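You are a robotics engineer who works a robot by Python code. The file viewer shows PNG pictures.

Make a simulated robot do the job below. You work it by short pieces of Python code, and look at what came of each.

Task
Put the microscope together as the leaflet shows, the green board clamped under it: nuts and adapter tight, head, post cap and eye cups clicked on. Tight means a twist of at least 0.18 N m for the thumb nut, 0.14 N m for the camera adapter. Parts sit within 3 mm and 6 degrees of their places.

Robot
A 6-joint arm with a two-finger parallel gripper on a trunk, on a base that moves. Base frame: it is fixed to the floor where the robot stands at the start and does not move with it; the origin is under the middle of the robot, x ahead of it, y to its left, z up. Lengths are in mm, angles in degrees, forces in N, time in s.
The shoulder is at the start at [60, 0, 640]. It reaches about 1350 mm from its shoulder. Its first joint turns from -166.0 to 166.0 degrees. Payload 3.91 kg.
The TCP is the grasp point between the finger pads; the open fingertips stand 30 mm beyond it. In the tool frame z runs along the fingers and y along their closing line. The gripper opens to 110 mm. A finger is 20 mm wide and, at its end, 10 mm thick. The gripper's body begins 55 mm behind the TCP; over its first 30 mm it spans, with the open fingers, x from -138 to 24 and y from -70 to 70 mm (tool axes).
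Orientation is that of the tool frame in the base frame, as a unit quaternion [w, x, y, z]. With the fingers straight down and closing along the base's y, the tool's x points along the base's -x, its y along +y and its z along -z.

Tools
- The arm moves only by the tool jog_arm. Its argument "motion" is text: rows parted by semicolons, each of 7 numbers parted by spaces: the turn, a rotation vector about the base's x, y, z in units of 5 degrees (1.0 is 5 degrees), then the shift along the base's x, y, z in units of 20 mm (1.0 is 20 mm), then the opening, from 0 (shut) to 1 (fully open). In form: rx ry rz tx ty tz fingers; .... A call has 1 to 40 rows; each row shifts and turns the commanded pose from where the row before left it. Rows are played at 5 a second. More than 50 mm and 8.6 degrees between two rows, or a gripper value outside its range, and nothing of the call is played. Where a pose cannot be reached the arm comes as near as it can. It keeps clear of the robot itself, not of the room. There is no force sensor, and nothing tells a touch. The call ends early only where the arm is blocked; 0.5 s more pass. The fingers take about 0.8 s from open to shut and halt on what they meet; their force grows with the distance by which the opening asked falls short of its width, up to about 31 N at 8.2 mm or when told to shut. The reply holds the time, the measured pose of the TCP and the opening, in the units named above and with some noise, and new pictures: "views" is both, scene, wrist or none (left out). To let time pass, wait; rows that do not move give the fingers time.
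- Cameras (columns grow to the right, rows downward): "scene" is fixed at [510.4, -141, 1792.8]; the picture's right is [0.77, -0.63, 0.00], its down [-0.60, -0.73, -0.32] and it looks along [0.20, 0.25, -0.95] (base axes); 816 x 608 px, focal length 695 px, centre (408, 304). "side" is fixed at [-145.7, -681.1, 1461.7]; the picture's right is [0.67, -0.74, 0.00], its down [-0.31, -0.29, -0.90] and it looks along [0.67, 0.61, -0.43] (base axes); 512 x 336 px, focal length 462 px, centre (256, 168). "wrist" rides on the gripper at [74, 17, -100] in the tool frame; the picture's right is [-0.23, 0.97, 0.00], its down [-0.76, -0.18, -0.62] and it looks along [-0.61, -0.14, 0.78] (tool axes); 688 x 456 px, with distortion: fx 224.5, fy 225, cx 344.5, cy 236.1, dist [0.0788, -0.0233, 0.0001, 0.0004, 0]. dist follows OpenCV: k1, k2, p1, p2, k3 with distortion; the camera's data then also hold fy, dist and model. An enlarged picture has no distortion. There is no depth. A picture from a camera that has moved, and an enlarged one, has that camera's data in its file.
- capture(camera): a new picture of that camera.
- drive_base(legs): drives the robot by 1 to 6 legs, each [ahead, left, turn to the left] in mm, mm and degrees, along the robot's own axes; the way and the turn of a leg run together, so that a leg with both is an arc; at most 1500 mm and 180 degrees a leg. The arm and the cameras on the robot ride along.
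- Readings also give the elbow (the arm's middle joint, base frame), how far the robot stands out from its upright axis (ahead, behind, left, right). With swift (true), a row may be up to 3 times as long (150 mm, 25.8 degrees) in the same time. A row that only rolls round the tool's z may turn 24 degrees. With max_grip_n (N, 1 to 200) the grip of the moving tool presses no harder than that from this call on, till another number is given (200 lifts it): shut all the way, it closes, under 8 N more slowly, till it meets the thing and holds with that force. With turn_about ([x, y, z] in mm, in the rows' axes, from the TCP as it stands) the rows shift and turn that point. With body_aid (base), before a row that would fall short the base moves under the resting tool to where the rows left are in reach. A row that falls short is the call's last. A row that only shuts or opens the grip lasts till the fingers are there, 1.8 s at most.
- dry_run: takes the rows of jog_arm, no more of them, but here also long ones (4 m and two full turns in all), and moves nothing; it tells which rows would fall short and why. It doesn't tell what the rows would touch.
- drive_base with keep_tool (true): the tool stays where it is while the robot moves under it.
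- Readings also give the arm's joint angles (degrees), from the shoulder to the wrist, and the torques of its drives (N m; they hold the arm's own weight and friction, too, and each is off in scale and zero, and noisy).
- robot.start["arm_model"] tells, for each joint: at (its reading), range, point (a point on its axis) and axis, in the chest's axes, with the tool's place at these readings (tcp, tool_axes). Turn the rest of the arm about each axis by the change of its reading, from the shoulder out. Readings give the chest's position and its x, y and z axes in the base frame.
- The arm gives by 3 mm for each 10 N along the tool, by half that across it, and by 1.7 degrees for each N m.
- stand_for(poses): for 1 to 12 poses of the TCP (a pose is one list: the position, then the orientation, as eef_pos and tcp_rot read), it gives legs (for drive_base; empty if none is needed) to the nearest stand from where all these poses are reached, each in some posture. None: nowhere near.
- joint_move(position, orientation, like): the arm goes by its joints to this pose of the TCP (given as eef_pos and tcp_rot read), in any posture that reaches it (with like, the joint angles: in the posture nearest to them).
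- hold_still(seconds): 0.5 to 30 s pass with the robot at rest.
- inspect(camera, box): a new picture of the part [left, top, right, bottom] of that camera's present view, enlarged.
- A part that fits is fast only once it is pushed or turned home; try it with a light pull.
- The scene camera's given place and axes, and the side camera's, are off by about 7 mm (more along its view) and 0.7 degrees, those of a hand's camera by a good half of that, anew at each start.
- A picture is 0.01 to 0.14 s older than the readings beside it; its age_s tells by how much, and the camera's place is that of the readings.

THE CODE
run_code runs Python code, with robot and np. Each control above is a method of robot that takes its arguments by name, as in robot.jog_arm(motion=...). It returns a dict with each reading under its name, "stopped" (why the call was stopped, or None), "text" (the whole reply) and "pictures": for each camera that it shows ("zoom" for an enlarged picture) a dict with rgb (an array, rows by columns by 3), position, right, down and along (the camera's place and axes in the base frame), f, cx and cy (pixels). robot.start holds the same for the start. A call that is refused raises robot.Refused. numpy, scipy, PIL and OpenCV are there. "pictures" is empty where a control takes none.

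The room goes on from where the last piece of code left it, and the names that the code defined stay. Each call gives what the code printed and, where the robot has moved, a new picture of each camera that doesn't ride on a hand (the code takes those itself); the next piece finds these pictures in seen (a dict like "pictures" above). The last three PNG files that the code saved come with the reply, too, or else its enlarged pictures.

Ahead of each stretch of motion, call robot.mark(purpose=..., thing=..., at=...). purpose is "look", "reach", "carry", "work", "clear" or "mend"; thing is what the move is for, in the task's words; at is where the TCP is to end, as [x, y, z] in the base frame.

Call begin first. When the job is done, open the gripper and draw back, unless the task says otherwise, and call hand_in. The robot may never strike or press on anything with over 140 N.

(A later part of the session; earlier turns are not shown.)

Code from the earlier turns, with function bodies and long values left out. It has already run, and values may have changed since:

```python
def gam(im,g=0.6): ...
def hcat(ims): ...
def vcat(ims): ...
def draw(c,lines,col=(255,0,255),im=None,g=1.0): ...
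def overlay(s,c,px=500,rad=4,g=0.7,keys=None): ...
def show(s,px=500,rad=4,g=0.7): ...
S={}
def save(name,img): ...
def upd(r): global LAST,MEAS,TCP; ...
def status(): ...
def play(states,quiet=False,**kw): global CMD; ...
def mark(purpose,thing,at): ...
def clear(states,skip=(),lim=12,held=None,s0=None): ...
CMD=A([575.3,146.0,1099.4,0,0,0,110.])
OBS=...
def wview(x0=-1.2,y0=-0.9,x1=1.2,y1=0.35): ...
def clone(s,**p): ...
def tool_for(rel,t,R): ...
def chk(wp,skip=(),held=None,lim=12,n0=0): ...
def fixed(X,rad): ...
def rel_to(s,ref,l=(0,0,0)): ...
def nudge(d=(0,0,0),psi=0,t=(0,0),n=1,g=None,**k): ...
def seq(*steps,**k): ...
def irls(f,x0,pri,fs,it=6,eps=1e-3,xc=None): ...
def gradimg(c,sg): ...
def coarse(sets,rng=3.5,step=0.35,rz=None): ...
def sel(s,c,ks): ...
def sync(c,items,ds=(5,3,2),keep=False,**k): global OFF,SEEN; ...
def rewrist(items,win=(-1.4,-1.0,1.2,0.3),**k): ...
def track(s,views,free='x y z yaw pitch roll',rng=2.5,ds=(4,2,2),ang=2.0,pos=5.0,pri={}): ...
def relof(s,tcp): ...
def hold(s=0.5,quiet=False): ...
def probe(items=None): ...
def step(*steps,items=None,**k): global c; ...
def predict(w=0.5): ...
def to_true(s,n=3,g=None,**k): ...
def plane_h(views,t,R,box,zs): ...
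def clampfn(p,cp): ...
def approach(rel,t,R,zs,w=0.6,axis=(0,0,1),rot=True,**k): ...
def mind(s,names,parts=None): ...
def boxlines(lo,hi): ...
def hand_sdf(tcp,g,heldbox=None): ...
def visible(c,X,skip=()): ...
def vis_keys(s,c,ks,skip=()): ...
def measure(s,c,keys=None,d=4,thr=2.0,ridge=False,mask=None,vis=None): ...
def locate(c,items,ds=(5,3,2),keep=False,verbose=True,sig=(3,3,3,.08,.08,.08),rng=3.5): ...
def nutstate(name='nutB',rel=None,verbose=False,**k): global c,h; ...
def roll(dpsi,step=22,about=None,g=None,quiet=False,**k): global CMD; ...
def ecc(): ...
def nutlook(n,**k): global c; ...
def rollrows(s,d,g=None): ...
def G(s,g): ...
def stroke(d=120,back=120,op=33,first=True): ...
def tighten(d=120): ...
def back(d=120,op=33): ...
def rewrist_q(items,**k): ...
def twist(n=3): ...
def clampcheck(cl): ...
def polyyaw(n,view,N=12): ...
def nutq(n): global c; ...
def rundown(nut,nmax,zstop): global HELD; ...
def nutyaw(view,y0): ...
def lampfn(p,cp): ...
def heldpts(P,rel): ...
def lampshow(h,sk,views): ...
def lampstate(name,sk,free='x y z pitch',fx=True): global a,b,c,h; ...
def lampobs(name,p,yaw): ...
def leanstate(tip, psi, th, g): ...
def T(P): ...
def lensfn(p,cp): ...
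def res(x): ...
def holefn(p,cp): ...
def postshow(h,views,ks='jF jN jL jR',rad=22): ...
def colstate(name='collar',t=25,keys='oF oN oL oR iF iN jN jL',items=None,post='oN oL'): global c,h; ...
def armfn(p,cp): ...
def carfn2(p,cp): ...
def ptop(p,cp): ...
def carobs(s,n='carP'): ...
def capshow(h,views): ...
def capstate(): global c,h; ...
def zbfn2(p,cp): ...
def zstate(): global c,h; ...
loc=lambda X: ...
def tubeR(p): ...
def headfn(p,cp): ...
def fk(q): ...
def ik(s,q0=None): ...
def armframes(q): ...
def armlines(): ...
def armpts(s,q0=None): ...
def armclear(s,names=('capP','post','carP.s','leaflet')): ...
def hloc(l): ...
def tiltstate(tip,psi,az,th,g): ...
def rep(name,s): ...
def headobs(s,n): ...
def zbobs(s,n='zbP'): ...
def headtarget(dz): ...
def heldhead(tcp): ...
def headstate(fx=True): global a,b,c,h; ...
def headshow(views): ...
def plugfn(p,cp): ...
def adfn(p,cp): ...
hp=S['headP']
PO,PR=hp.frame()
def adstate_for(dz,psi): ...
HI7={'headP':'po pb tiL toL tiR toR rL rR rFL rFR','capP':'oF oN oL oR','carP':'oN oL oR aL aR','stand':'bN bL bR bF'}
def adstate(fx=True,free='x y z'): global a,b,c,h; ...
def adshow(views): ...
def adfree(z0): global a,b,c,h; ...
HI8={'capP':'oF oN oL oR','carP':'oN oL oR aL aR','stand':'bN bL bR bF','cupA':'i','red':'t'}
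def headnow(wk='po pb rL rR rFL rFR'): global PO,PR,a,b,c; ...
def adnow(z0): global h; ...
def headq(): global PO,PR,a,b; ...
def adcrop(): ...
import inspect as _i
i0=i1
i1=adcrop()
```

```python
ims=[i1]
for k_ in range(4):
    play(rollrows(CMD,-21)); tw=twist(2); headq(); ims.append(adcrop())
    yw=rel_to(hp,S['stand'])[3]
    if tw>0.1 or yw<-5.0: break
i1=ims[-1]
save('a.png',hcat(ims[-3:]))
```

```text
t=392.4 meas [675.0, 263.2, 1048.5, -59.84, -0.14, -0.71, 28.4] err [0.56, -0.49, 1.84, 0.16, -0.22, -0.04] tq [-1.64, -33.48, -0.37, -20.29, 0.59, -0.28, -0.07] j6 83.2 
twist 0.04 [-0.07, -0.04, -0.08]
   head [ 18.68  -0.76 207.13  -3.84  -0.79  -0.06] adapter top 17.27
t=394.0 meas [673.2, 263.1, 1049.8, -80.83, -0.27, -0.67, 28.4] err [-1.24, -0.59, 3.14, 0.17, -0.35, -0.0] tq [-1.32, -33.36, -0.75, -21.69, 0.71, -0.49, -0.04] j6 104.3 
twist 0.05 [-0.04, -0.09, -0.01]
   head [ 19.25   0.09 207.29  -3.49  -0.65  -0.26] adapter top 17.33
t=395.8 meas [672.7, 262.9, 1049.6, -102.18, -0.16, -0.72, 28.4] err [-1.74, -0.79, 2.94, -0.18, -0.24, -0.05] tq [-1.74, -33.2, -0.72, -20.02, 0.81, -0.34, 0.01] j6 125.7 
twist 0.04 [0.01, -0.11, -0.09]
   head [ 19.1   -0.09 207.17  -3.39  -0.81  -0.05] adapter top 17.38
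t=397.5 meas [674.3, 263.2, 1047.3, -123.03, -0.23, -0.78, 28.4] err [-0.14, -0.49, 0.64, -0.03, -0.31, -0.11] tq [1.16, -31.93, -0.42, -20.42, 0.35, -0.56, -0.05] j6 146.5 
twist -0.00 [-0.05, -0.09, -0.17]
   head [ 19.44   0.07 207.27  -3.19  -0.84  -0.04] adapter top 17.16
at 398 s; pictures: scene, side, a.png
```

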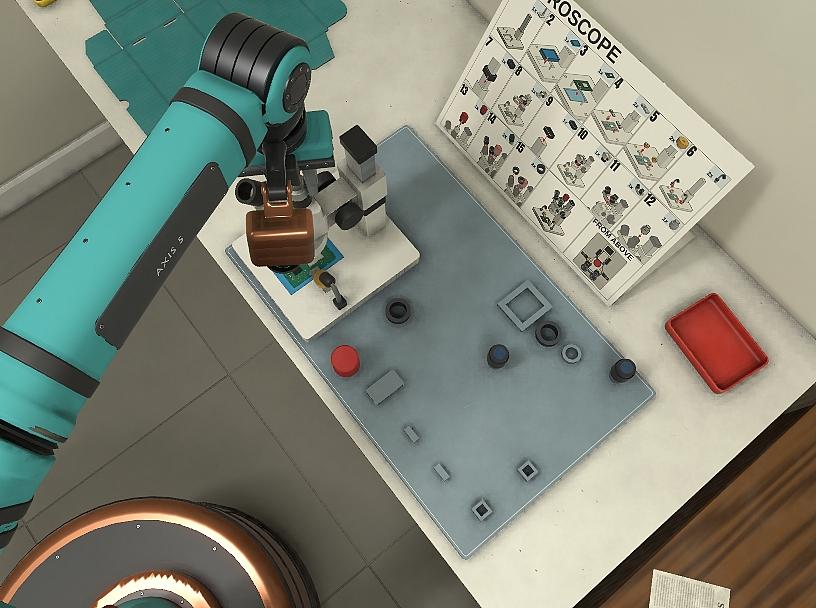

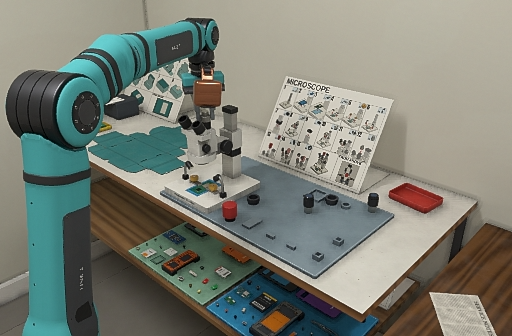

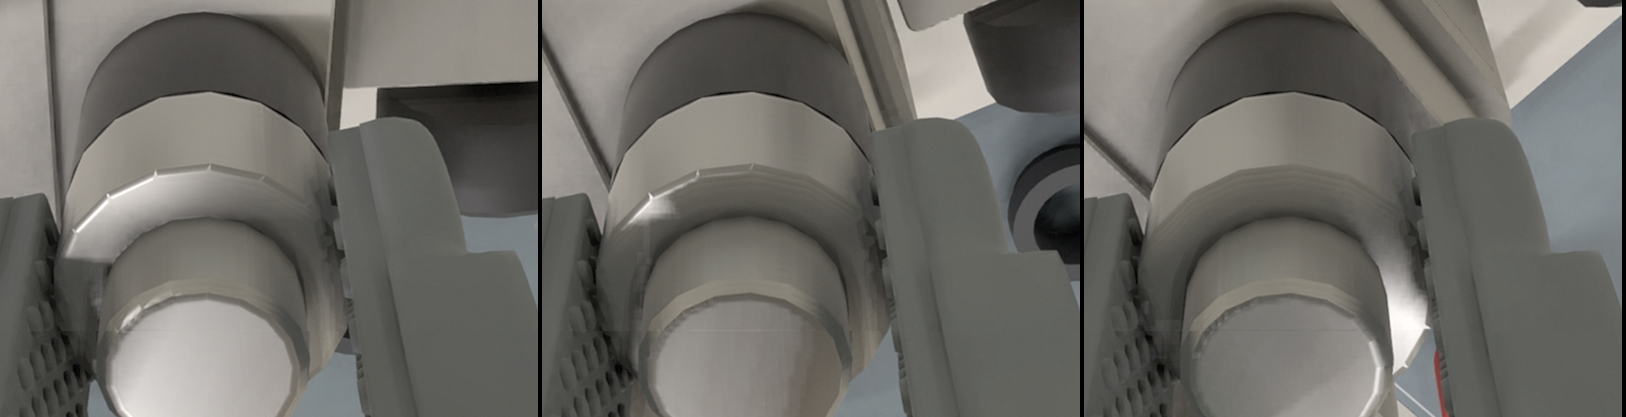

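```python
s=S['adp']
print(type(s),[k for k in vars(s)])
for k,v in vars(s).items():
    if isinstance(v,dict):
        for kk,vv in v.items():
            try:
                vv=np.array(vv if not isinstance(vv,tuple) else vv[0]);print(k,kk,vv.shape,vv.min(0).round(2),vv.max(0).round(2))
            except Exception as e: print(k,kk,vv)
a,b=fixed([PO-[0,0,15],PO+[0,0,40]],20)
save('b.png',gam(b['rgb'],0.7))
c=wview(-0.12,-0.30,0.22,-0.12);save('c.png',gam(c['rgb'],0.6))
```

```text
<class 'Shape'> ['fn', 'p', 'free', 'obs']
p x () 871.3 871.3
p y () -97.27 -97.27
p z () 814.01 814.01
p yaw () 0 0
p pitch () 0 0
p roll () 0 0
p r () 14.84 14.84
p rs () 9.91 9.91
p hs () 11.77 11.77
p hb () 17.38 17.38
p rt () 9 9
p ht () 8 8
at 398 s; pictures: b.png, c.png
```

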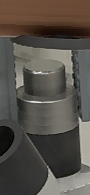

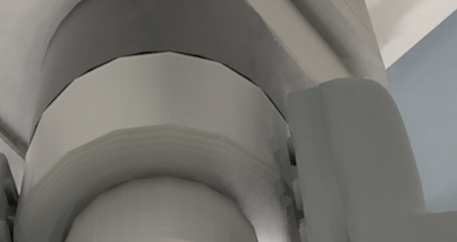

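```python
s0=G(CMD,38)+[0,0,2.1,0,0,0,0]; play([s0]+rollrows(s0,200)); s1=G(CMD,0); play([s1,s1+[0,0,-2.0,0,0,0,0]])
ims=[adcrop()]
for k_ in range(4):
    play(rollrows(CMD,-21)); tw=twist(2); headq(); ims.append(adcrop())
    yw=rel_to(hp,S['stand'])[3]
    if tw>0.1 or yw<-4.8: break
i1=ims[-1]
save('a.png',hcat(ims[-3:]))
```

```text
t=401.1 meas [673.2, 265.2, 1047.3, 77.25, 0.16, -0.75, 38.4] err [-1.24, 1.51, -1.46, 0.25, 0.08, -0.08] tq [0.81, -33.7, -0.24, -20.57, 0.32, -0.37, -0.09] j6 -53.8 
t=401.9 meas [674.6, 263.8, 1047.3, 77.25, 0.16, -0.75, 28.8] err [0.16, 0.11, 0.54, 0.25, 0.08, -0.08] tq [1.49, -32.8, -0.05, -19.65, 0.27, 0.06, -0.15] j6 -53.9 
t=402.6 meas [674.9, 263.5, 1047.1, 56.46, 0.17, -0.56, 28.8] err [0.46, -0.19, 0.34, 0.46, 0.09, 0.11] tq [0.33, -33.0, -0.19, -18.64, -0.02, 0.11, -0.06] j6 -33.0 
twist 0.08 [-0.06, 0.05, -0.04]
   head [ 18.68  -0.55 207.05  -3.39  -0.79   0.  ] adapter top 17.3
t=404.3 meas [674.6, 263.4, 1047.9, 35.17, 0.24, -0.76, 28.8] err [0.16, -0.29, 1.14, 0.17, 0.16, -0.1] tq [-0.48, -34.29, -0.66, -19.4, 0.18, 0.38, -0.17] j6 -11.9 
twist -0.01 [-0.17, -0.1, -0.05]
   head [ 18.43  -1.34 207.28  -4.27  -1.03  -0.09] adapter top 17.14
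t=406.0 meas [674.6, 263.3, 1047.9, 14.25, 0.24, -1.01, 28.8] err [0.16, -0.39, 1.14, 0.25, 0.16, -0.34] tq [0.28, -34.63, -0.52, -19.59, -0.15, 0.17, -0.06] j6 9.0 
twist 0.03 [-0.06, -0.03, -0.11]
   head [ 18.51  -1.4  207.08  -4.25  -0.83   0.02] adapter top 17.18
t=407.7 meas [674.7, 263.3, 1047.8, -6.88, 0.18, -0.81, 28.8] err [0.26, -0.39, 1.04, 0.12, 0.1, -0.15] tq [-1.71, -33.51, -0.62, -20.61, 0.49, -0.1, 0.02] j6 30.2 
twist 0.05 [0.02, -0.04, -0.14]
   head [ 18.58  -1.2  207.09  -4.27  -0.78  -0.03] adapter top 17.18
at 409 s; pictures: scene, side, a.png
```

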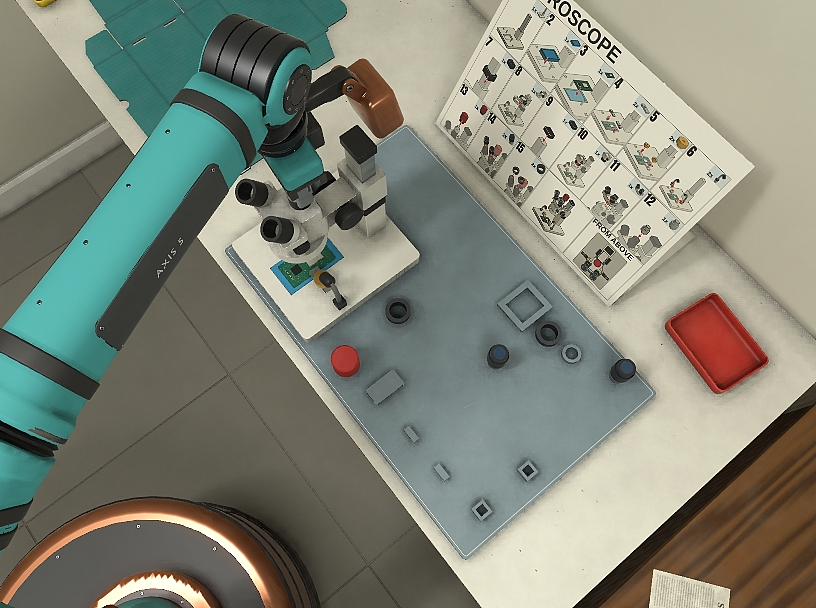

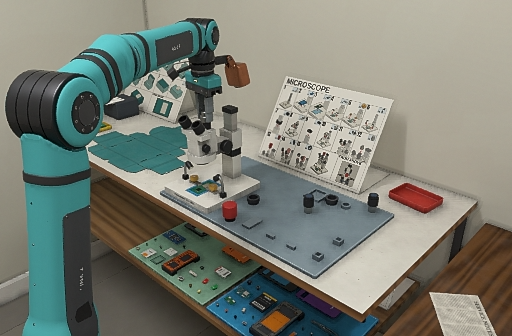

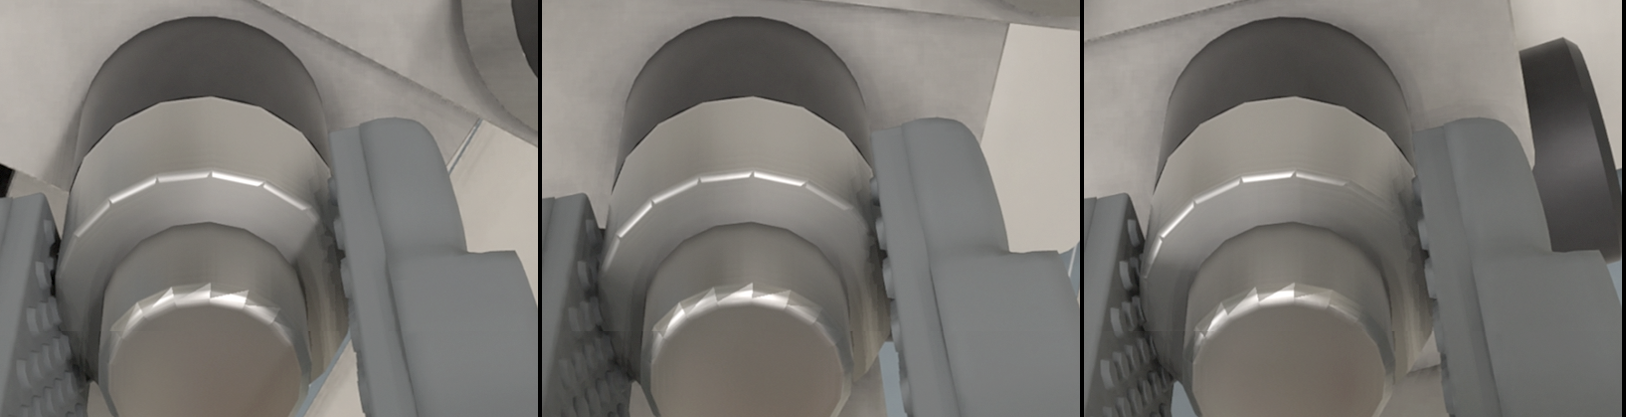

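```python
ims=[i1]
for k_ in range(4):
    play(rollrows(CMD,-16)); tw=twist(2); headq(); ims.append(adcrop())
    yw=rel_to(hp,S['stand'])[3]
    if tw>0.11 or yw<-5.0: break
i1=ims[-1]
save('a.png',hcat(ims[-3:]))
```

```text
t=409.4 meas [674.8, 263.4, 1047.8, -22.84, -0.05, -0.81, 28.8] err [0.36, -0.29, 1.04, 0.16, -0.13, -0.14] tq [-0.41, -31.44, -0.02, -20.92, 0.03, -0.73, 0.0] j6 46.2 
twist 0.14 [0.0, -0.02, 0.15]
   head [ 18.67  -1.1  207.13  -4.29  -0.74  -0.08] adapter top 17.12
at 410 s; pictures: scene, side, a.png
```

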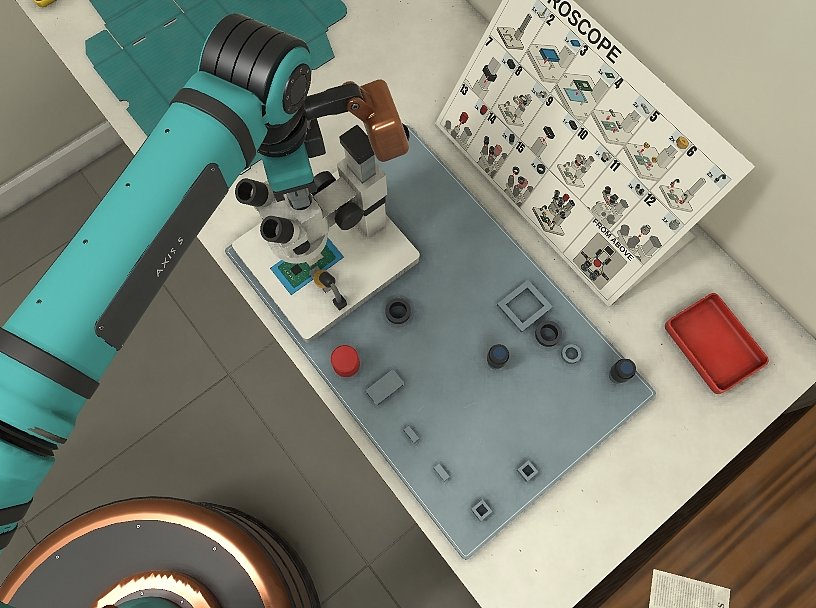

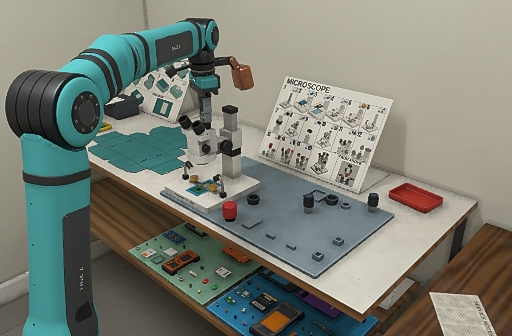

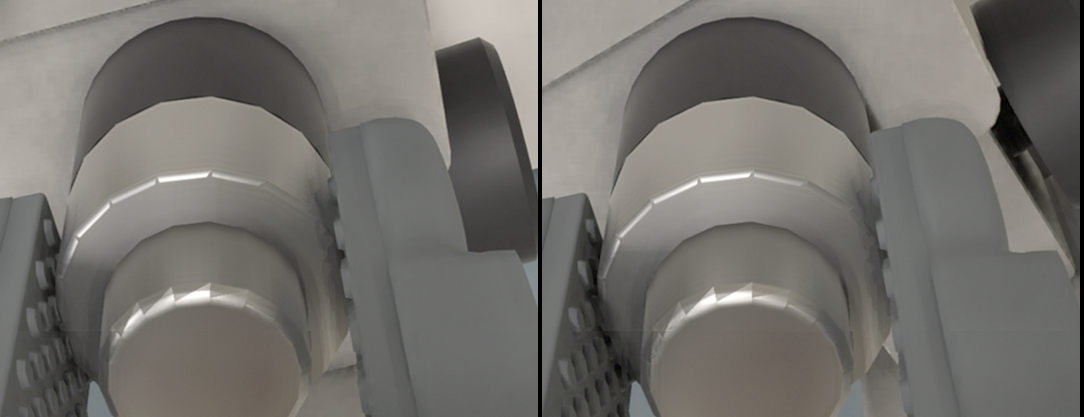

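```python
tw=twist(6)
ims=[i1]
play(rollrows(CMD,-12)); tw=twist(6); headq(); ims.append(adcrop());i1=ims[-1]
save('a.png',hcat(ims[-3:]))
```

```text
twist 0.09 [0.15, -0.08, -0.01, -0.03, -0.08, -0.02, -0.02]
t=414.2 meas [674.9, 263.6, 1047.7, -34.55, 0.05, -0.62, 28.8] err [0.46, -0.09, 0.94, 0.45, -0.03, 0.05] tq [-1.71, -31.97, -0.62, -20.77, 0.28, -0.49, 0.21] j6 57.8 
twist 0.21 [0.21, 0.1, 0.16, 0.11, 0.07, 0.1, -0.01]
   head [ 18.69  -0.83 207.11  -4.66  -0.76  -0.1 ] adapter top 16.65
at 417 s; pictures: scene, side, a.png
```

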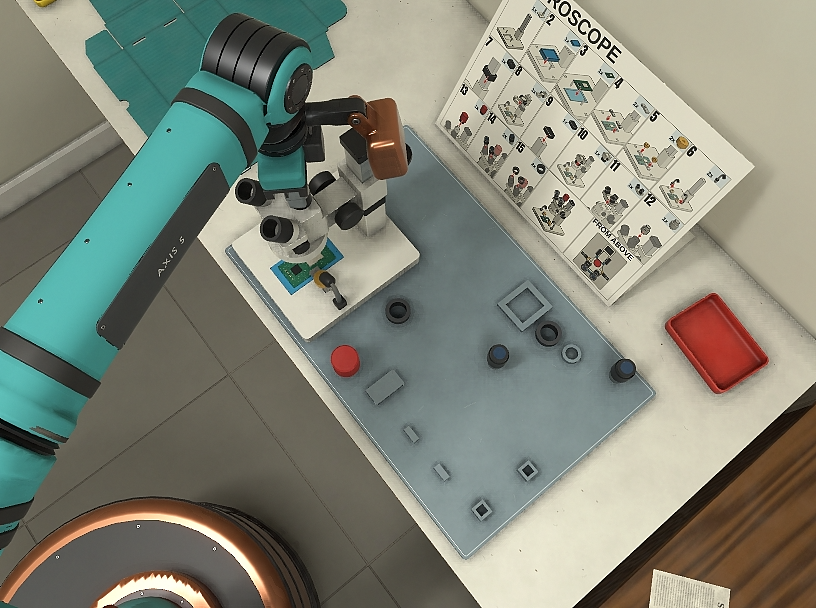

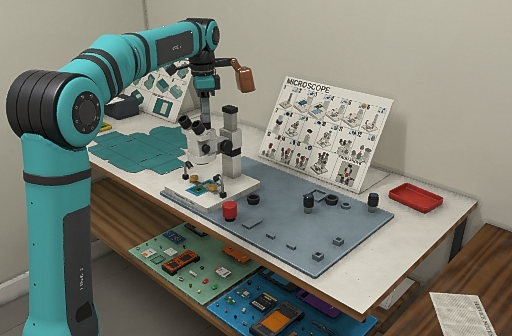

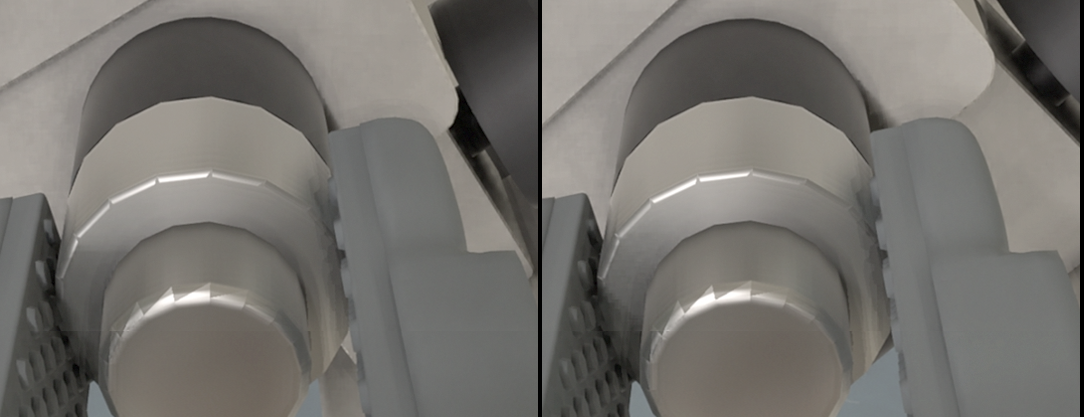

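```python
ims=[i1]
play(rollrows(CMD,-6)); tw=twist(7); headq(); ims.append(adcrop());i1=ims[-1]
save('a.png',hcat(ims[-3:]))
```

```text
t=417.9 meas [674.6, 263.7, 1047.7, -40.5, 0.02, -0.62, 28.8] err [0.16, 0.01, 0.94, 0.5, -0.06, 0.05] tq [-0.35, -33.63, -0.59, -19.22, 0.17, 0.04, -0.02] j6 64.0 
twist 0.20 [-0.02, 0.19, 0.08, 0.16, 0.1, 0.13, 0.11, 0.03]
   head [ 18.54  -0.88 207.07  -4.7   -0.8   -0.07] adapter top 16.51
at 421 s; pictures: scene, side, a.png
```

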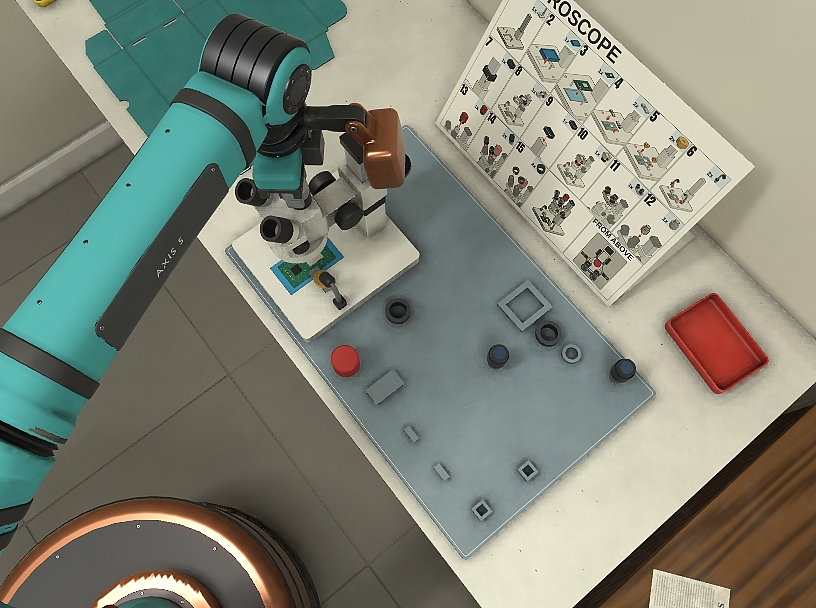

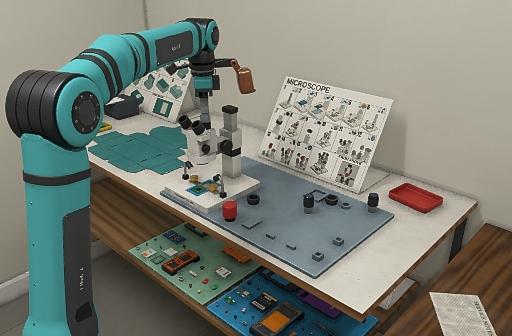

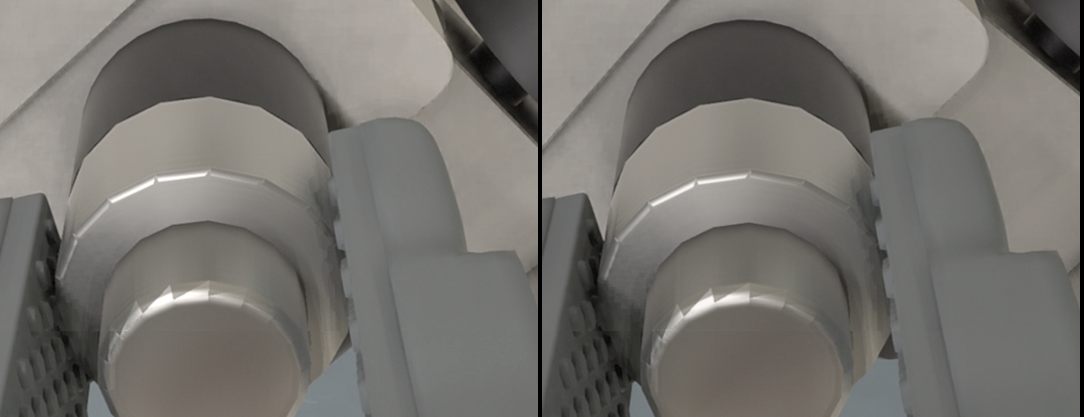

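```python
ims=[i1]
play(rollrows(CMD,-10)); tw=twist(7); headq(); ims.append(adcrop());i1=ims[-1]
save('a.png',hcat(ims[-3:]))
```

```text
t=422.1 meas [673.0, 264.5, 1048.1, -50.41, -0.19, -0.67, 27.7] err [-1.44, 0.81, 1.34, 0.59, -0.27, -0.0] tq [0.27, -31.43, -0.42, -20.5, 0.05, -0.57, 0.25] j6 74.1 
twist 0.19 [0.25, 0.05, 0.06, 0.02, 0.16, 0.04, 0.06, 0.06]
   head [ 18.63  -0.97 207.11  -4.69  -0.78  -0.02] adapter top 16.77
at 426 s; pictures: scene, side, a.png
```

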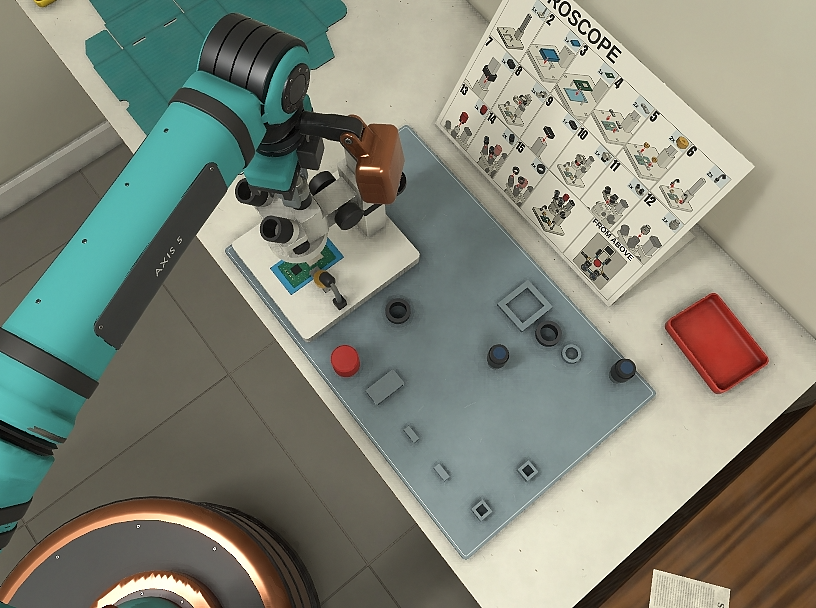

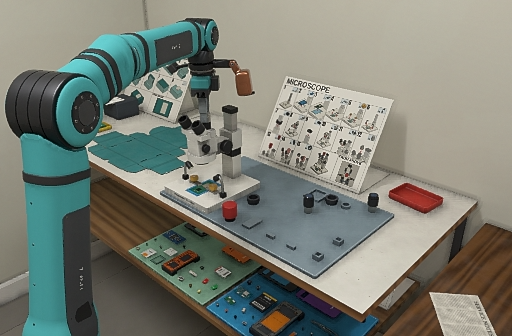

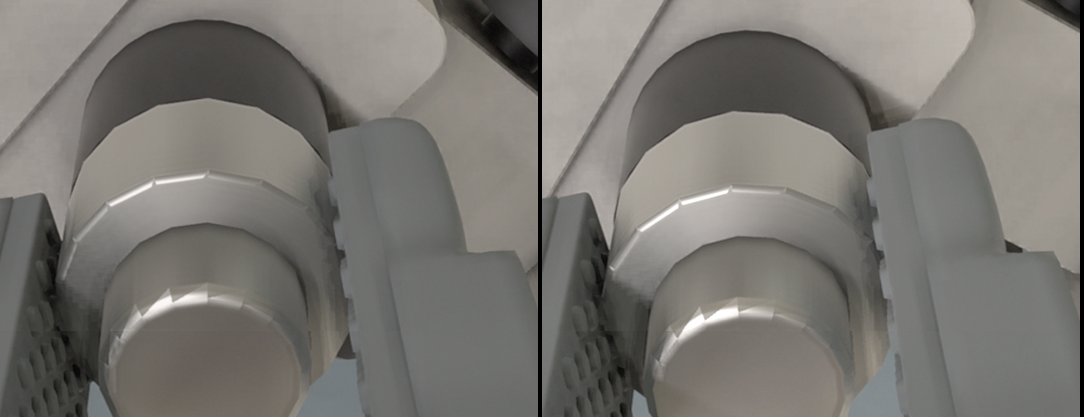

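```python
print(hp.p)
print(rel_to(S['zbP'],S['stand']), S['zbP'].p)
print(list(OBS.keys()), list(S.keys()))
print(HI7,HI8)
c=wview(-0.9,-0.8,0.9,0.2);save('c.png',gam(c['rgb'],0.7))
```

```text
{'x': np.float64(674.309704530605), 'y': np.float64(263.27414817335506), 'z': np.float64(1015.1208079021601), 'yaw': np.float64(-5.693688877449178), 'pitch': np.float64(-0.7755203606895957), 'roll': np.float64(-0.024426966743085025), 'pri': np.float64(9.283619798019743), 'pro': np.float64(14.914084486749786), 'ph': np.float64(21.851403707260282), 'ta': np.float64(29.676615219234584), 'tx': np.float64(-54.98743308978954), 'ty': np.float64(30.947866088787276), 'tz': np.float64(12.546173367915014), 'tri': np.float64(11.750194046395428), 'tro': np.float64(15.872239830841679), 'tl': np.float64(26.040600334553144), 'x0': -55, 'x1': -18.5, 'x2': np.float64(14.933278931149902), 'y1': np.float64(28.95496912797482), 'y2': 47.6, 'hb': np.float64(42.023312562918335), 'ha': 34.6, 'gx': -21.2, 'gh': 7.7, 'pa': 20, 'xb': -53}
[ -1.1   -0.01 164.77   0.11  -0.66  -0.35] {'x': np.float64(654.6023953876633), 'y': np.float64(264.5721928305899), 'z': np.float64(972.7786955016604), 'yaw': np.float64(-0.8900042862768716), 'pitch': np.float64(-0.6602979653045835), 'roll': np.float64(-0.34846250010886787), 'iw': np.float64(44.56442909763805), 'ih': np.float64(38.54759487779016), 'w': np.float64(70.02950755155415), 'h': np.float64(58.04375784480731), 'ox': np.float64(5.000413942618905), 'r': np.float64(27.50685896670342), 'r2': np.float64(25.685657210307713), 't': np.float64(76.7080173925009), 'hb': np.float64(46.127360231436455), 'hr': np.float64(67.2170690126772), 'pd': np.float64(8.082245299472836)}
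['mat', 'stand', 'postblock', 'post', 'studL', 'studR', 'cupA', 'cupB', 'ep1', 'ep2', 'red', 'blk1', 'blk2', 'nest', 'leaflet', 'clL', 'clR', 'nutR', 'nutL', 'lampL.a', 'lampL.h', 'lampR.a', 'lampR.h', 'collarP', 'carP.s', 'carP.a', 'carP.k', 'carP.r', 'capP', 'zbP.b', 'zbP.k', 'zbP.l', 'headP.box', 'headP.bar', 'headP.port', 'headP.tL', 'headP.tR'] ['stand', 'plate', 'board', 'cl1', 'cl2', 'nutA', 'nutB', 'mat', 'car', 'zb', 'collar', 'cap', 'cupA', 'cupB', 'ep2', 'ep1', 'red', 'hand', 'post', 'studL', 'studR', 'plate0', 'cl1p', 'red0', 'lamp1', 'lamp2', 'lampL', 'lampR', 'collarP', 'carP', 'capP', 'zbP', 'head', 'adp', 'headP']
{'headP': 'po pb tiL toL tiR toR rL rR rFL rFR', 'capP': 'oF oN oL oR', 'carP': 'oN oL oR aL aR', 'stand': 'bN bL bR bF'} {'capP': 'oF oN oL oR', 'carP': 'oN oL oR aL aR', 'stand': 'bN bL bR bF', 'cupA': 'i', 'red': 't'}
at 426 s; pictures: c.png
```

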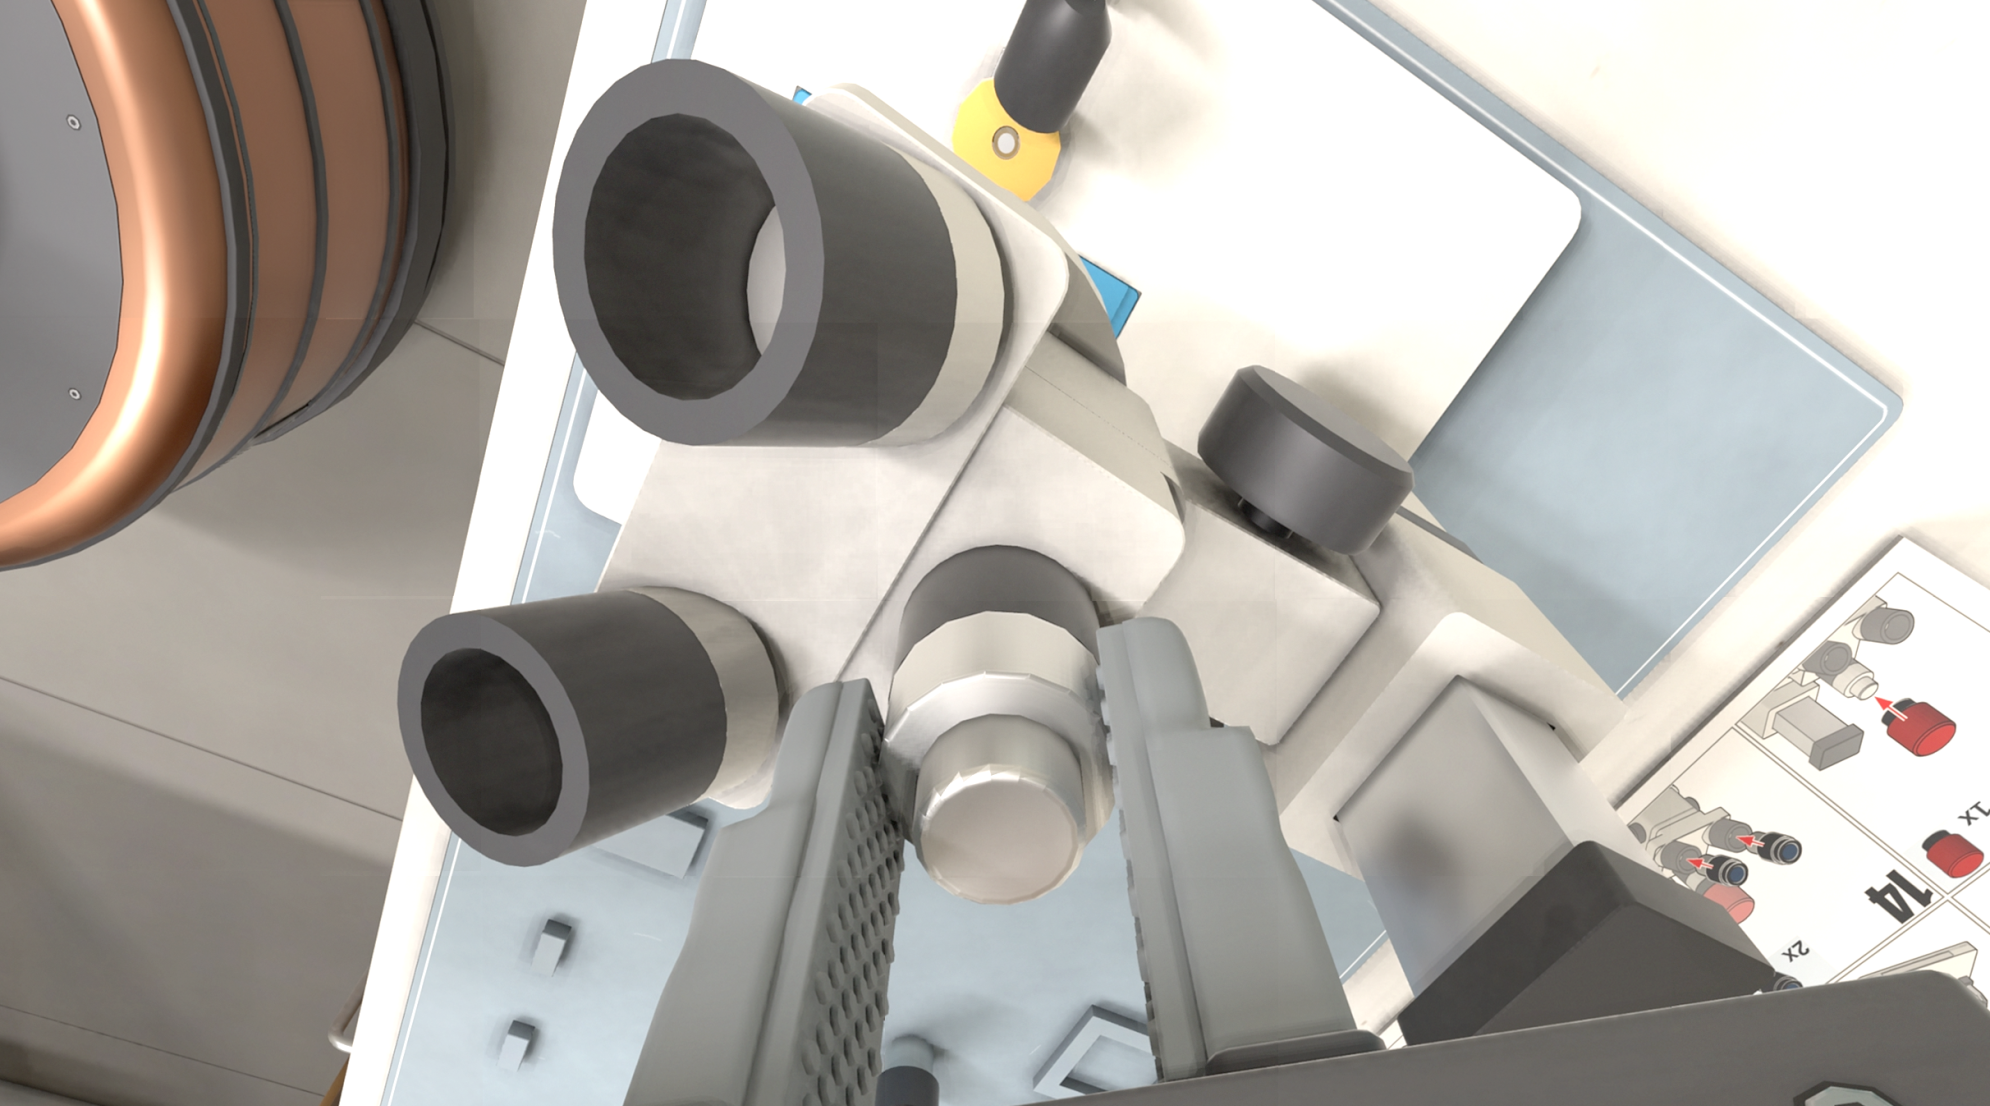

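```python
HELD=None
mark('mend','head',[674.4,263.5,1034])
s0=G(CMD,39)+[0,0,1.5,0,0,0,0]
r=rollrows(s0,44)
e=r[-1].copy();e[2]=1033.5;e[1]=263.5
m=r[-1].copy();m[2]=1041
print(clear([m,e],skip=['headP.port'],lim=12) )
play([s0]+r+[m,e])
tz=twist(5)
c=wview(-0.5,-0.5,0.5,0.1);save('c.png',gam(c['rgb'],0.7))
headq()
```

```text
clearance: fing-headP.tR 9.4@[674, 264, 1034, -7], fing-headP.bar 10.1@[674, 264, 1034, -7], fing-headP.box 10.5@[674, 264, 1034, -7]
None
t=427.2 meas [674.1, 264.2, 1033.3, -7.11, -0.02, -0.34, 39.0] err [-0.34, 0.7, -0.2, -0.11, -0.1, 0.33] tq [1.26, -34.5, -0.29, -21.29, 0.03, -0.38, 0.0] j6 30.4 
twist 0.00 [0.0, -0.1, -0.15, -0.12, -0.15, -0.07]
   head [ 18.63  -1.06 207.14  -4.67  -0.79  -0.03] adapter top 17.02
at 430 s; pictures: scene, side, c.png
```

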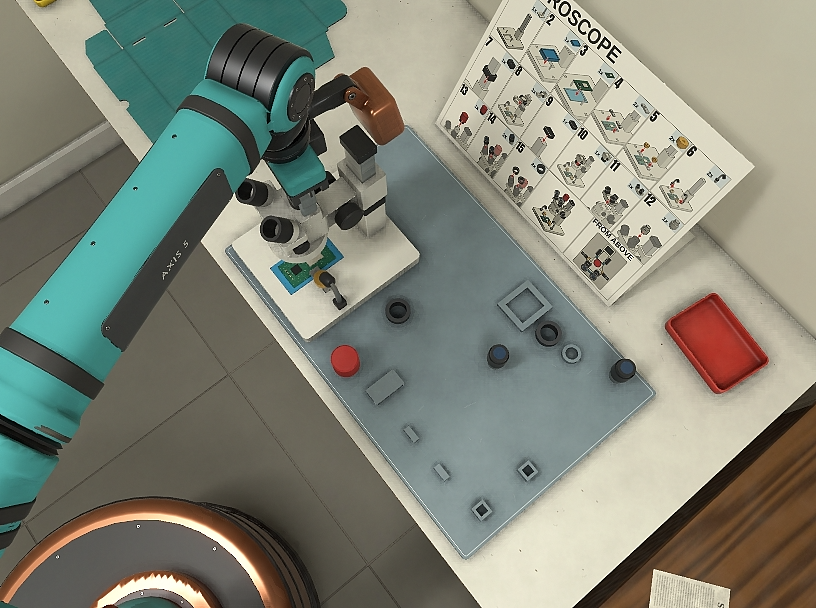

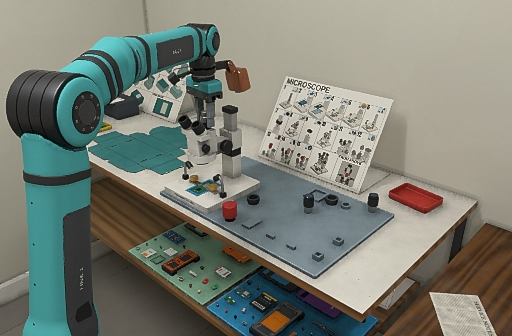

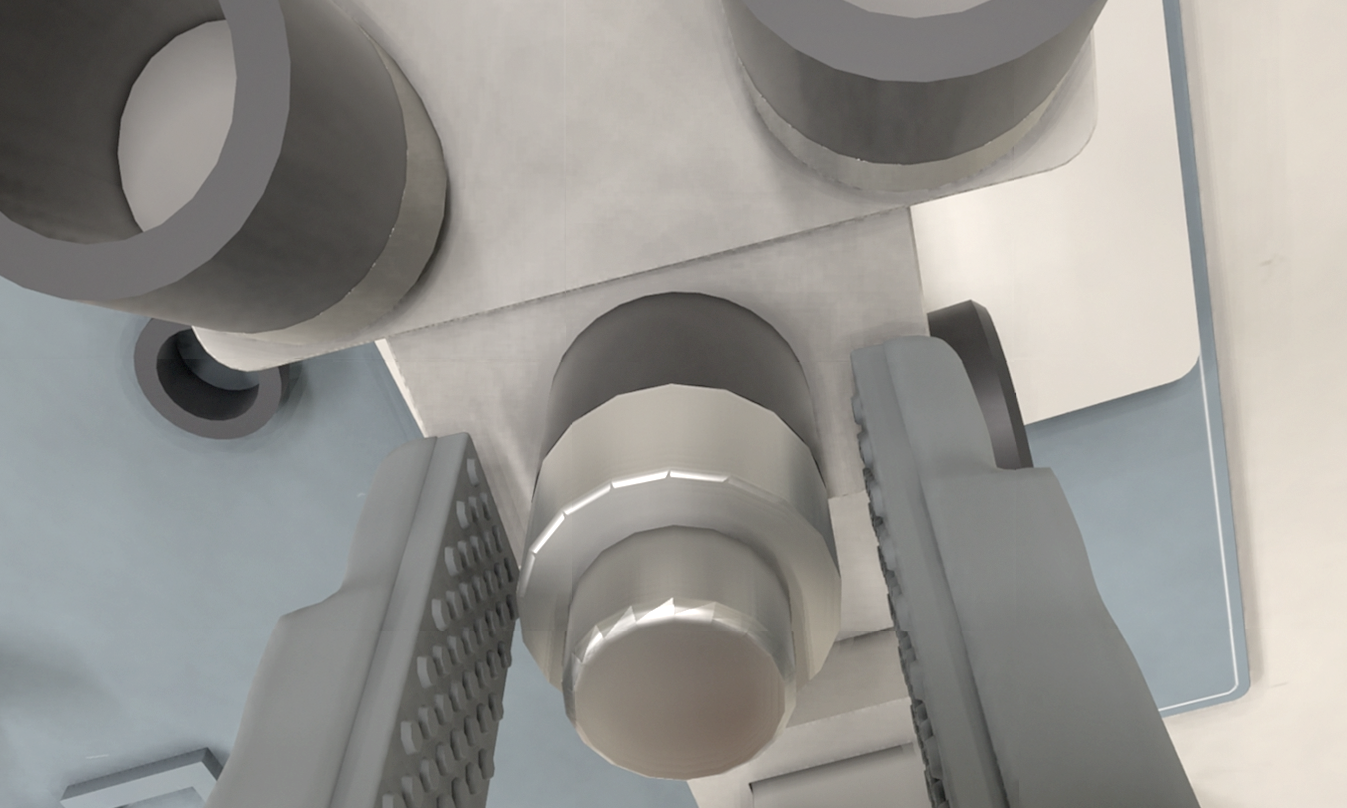

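```python
s1=G(CMD,0)+[0,-0.3,0,0,0,0,0]; play([s1])
j0=wview(-0.15,-0.33,0.25,-0.02)['rgb']
seq((0,0.7,0.5,2.3),(0,0.7,0.2,2.3))
twist(2);headq()
j1=wview(-0.15,-0.33,0.25,-0.02)['rgb']
save('a.png',hcat([gam(j0,0.7),gam(j1,0.7)]))
```

```text
t=430.3 meas [674.1, 264.6, 1033.2, -7.11, -0.14, -0.45, 29.7] err [-0.34, 1.4, -0.3, -0.11, -0.22, 0.22] tq [0.94, -35.17, -1.23, -19.66, 0.1, 0.22, -0.17] j6 30.6 
t=431.1 meas [674.9, 266.4, 1033.1, -2.64, -0.01, -0.57, 29.7] err [0.44, 1.8, -1.1, -0.24, -0.09, 0.1] tq [1.93, -35.23, 0.3, -19.05, -0.17, 0.44, -0.22] j6 26.2 
twist -0.19 [-0.22, -0.36, -0.3]
   head [ 18.25  -0.21 205.37  -4.65  -0.6    0.28] adapter top 18.91
at 432 s; pictures: scene, side, a.png
```

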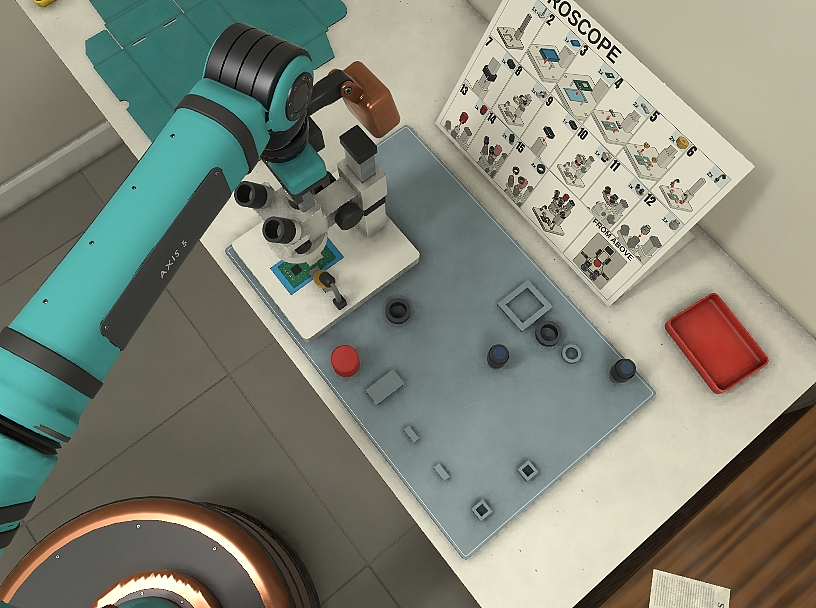

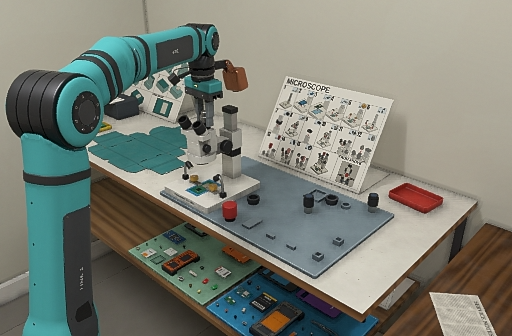

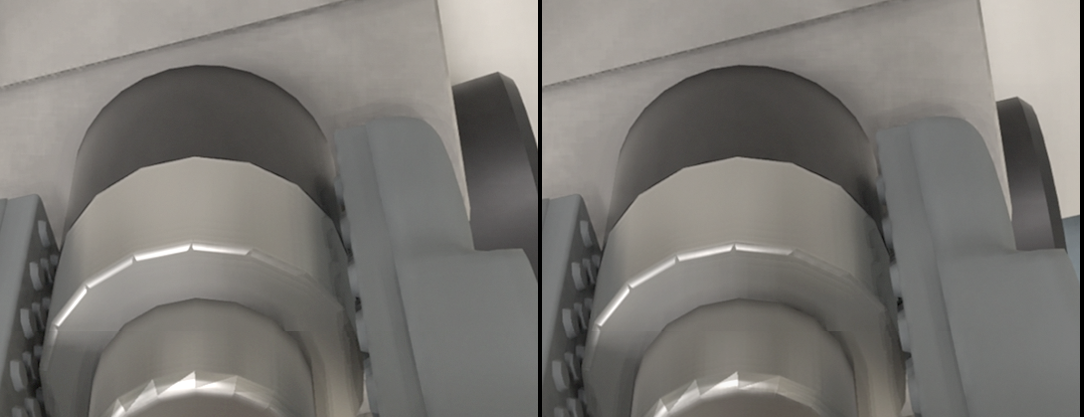

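```python
hp.p.update(x=674.4,y=264.5,z=1015.1,yaw=-1.4,pitch=-0.78,roll=0);PO,PR=hp.frame()
headq();headq()
import contextlib,io
show_=[overlay(v,[hp]) if False else None for v in (a,b)]
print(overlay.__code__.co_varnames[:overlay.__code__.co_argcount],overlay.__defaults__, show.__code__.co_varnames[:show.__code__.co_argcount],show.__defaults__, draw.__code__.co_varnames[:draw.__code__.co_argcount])
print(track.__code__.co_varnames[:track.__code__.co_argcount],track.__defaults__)
save('a.png',hcat([a['rgb'],b['rgb']]))
```

```text
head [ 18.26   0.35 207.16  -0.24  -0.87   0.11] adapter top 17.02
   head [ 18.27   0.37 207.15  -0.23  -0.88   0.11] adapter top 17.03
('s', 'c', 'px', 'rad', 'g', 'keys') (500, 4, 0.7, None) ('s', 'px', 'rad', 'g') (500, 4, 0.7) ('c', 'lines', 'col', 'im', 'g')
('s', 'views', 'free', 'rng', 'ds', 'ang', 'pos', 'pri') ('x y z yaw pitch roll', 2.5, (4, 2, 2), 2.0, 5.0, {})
at 432 s; pictures: a.png
```

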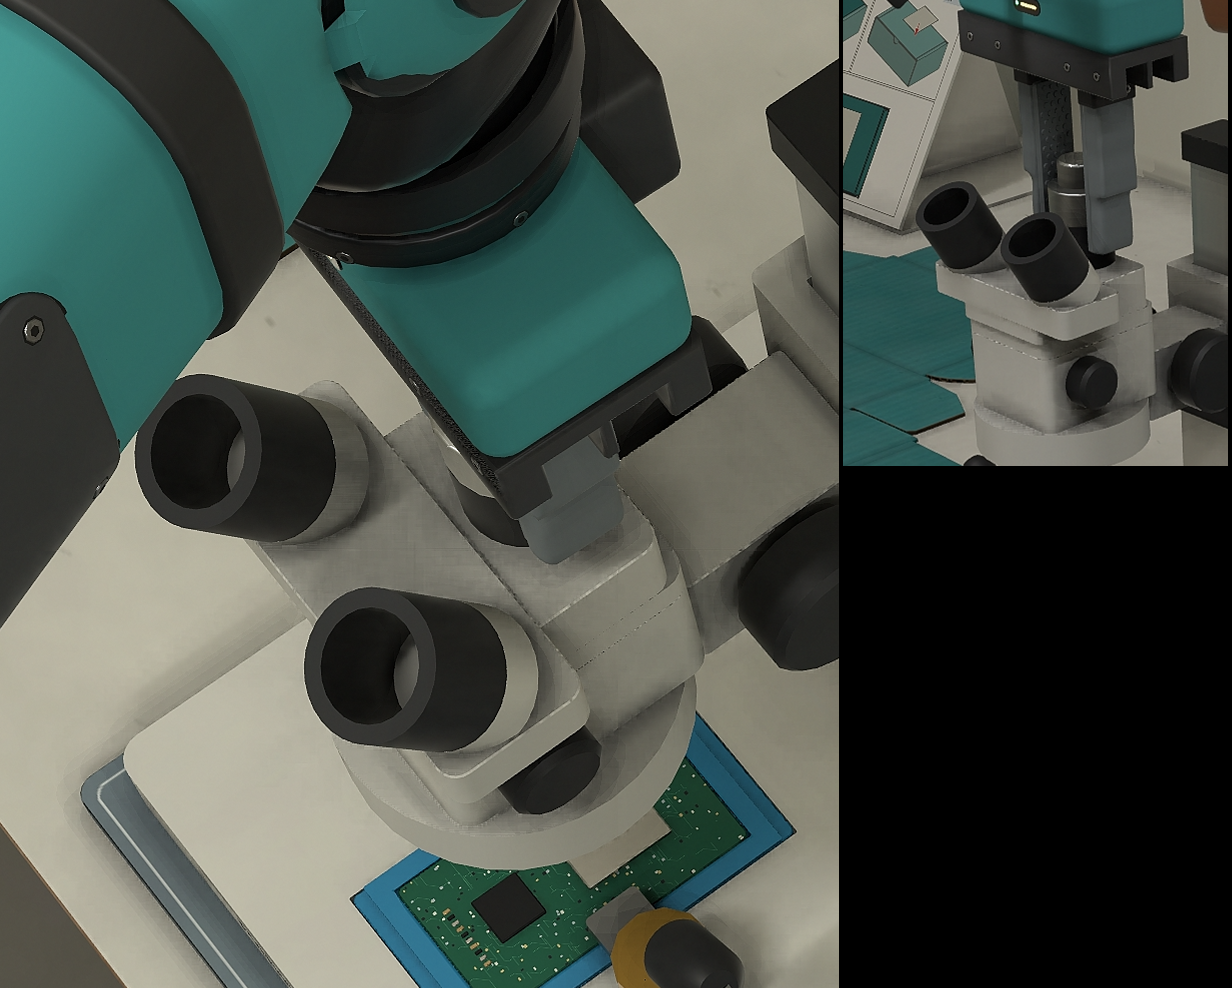

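```python
ims=[]
for n in ['red','ep1','ep2','cupA','cupB']:
    s=S[n];o=s.frame()[0];print(n,{k:round(float(v),2) for k,v in s.p.items()})
    a,b=fixed([o,o-[0,0,50]],30)
    k=clone(s)
    keys={'red':'t s0 s1 m','ep1':'l t s0 s1','ep2':'l t s0 s1','cupA':'i o s0 s1','cupB':'i o s0 s1'}[n]
    track(k,[(a,keys),(b,keys)],'x y',rng=3,ds=(8,5,3,2));print('   ',n,(k.frame()[0]-o).round(2))
    ims.append(hcat([overlay(k,a,px=300),overlay(k,b,px=300)]))
save('a.png',vcat([hcat(ims[:3]),hcat(ims[3:])]))
r=robot.inspect(camera='scene',box=[435,95,575,245]);save('b.png',r['pictures']['zoom']['rgb'])
```

```text
red {'x': 603.76, 'y': 102.14, 'z': 835.97, 'yaw': 0.0, 'pitch': 0.0, 'roll': 0.0, 'r': 19.9, 'rb': 14.82, 't': 47.94, 'tm': 33.93}
x=603.60(0.04) y=102.15(0.05) | scene:64/0.13 side:64/0.18
    red [-0.16  0.01  0.  ]
ep1 {'x': 777.47, 'y': -33.61, 'z': 840.21, 'yaw': 0.0, 'pitch': 0.0, 'roll': 0.0, 'rl': 8.92, 'rt': 12.84, 'r': 14.85, 'rb': 11.5, 't': 52.8, 'tm': 32.0}
x=777.30(0.05) y=-33.54(0.04) | scene:67/0.19 side:65/0.12
    ep1 [-0.17  0.07  0.  ]
ep2 {'x': 901.31, 'y': -163.95, 'z': 840.14, 'yaw': 0.0, 'pitch': 0.0, 'roll': 0.0, 'rl': 8.93, 'rt': 12.89, 'r': 14.8, 'rb': 11.44, 't': 51.63, 'tm': 30.18}
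x=901.20(0.05) y=-163.84(0.04) | scene:69/0.18 side:70/0.20
    ep2 [-0.11  0.1   0.  ]
cupA {'x': 714.04, 'y': 117.21, 'z': 806.01, 'yaw': 0.0, 'pitch': 0.0, 'roll': 0.0, 'ri': 13.19, 'ro': 18.93, 'r2': 16.24, 't': 18.1}
x=713.89(0.04) y=117.25(0.05) | scene:65/0.13 side:70/0.09
    cupA [-0.16  0.04  0.  ]
cupB {'x': 864.44, 'y': -53.36, 'z': 805.92, 'yaw': 0.0, 'pitch': 0.0, 'roll': 0.0, 'ri': 13.2, 'ro': 18.97, 'r2': 16.23, 't': 18.19}
x=864.32(0.05) y=-53.29(0.05) | scene:58/0.10 side:70/0.14
    cupB [-0.12  0.07  0.  ]
at 432 s; pictures: a.png, b.png
```

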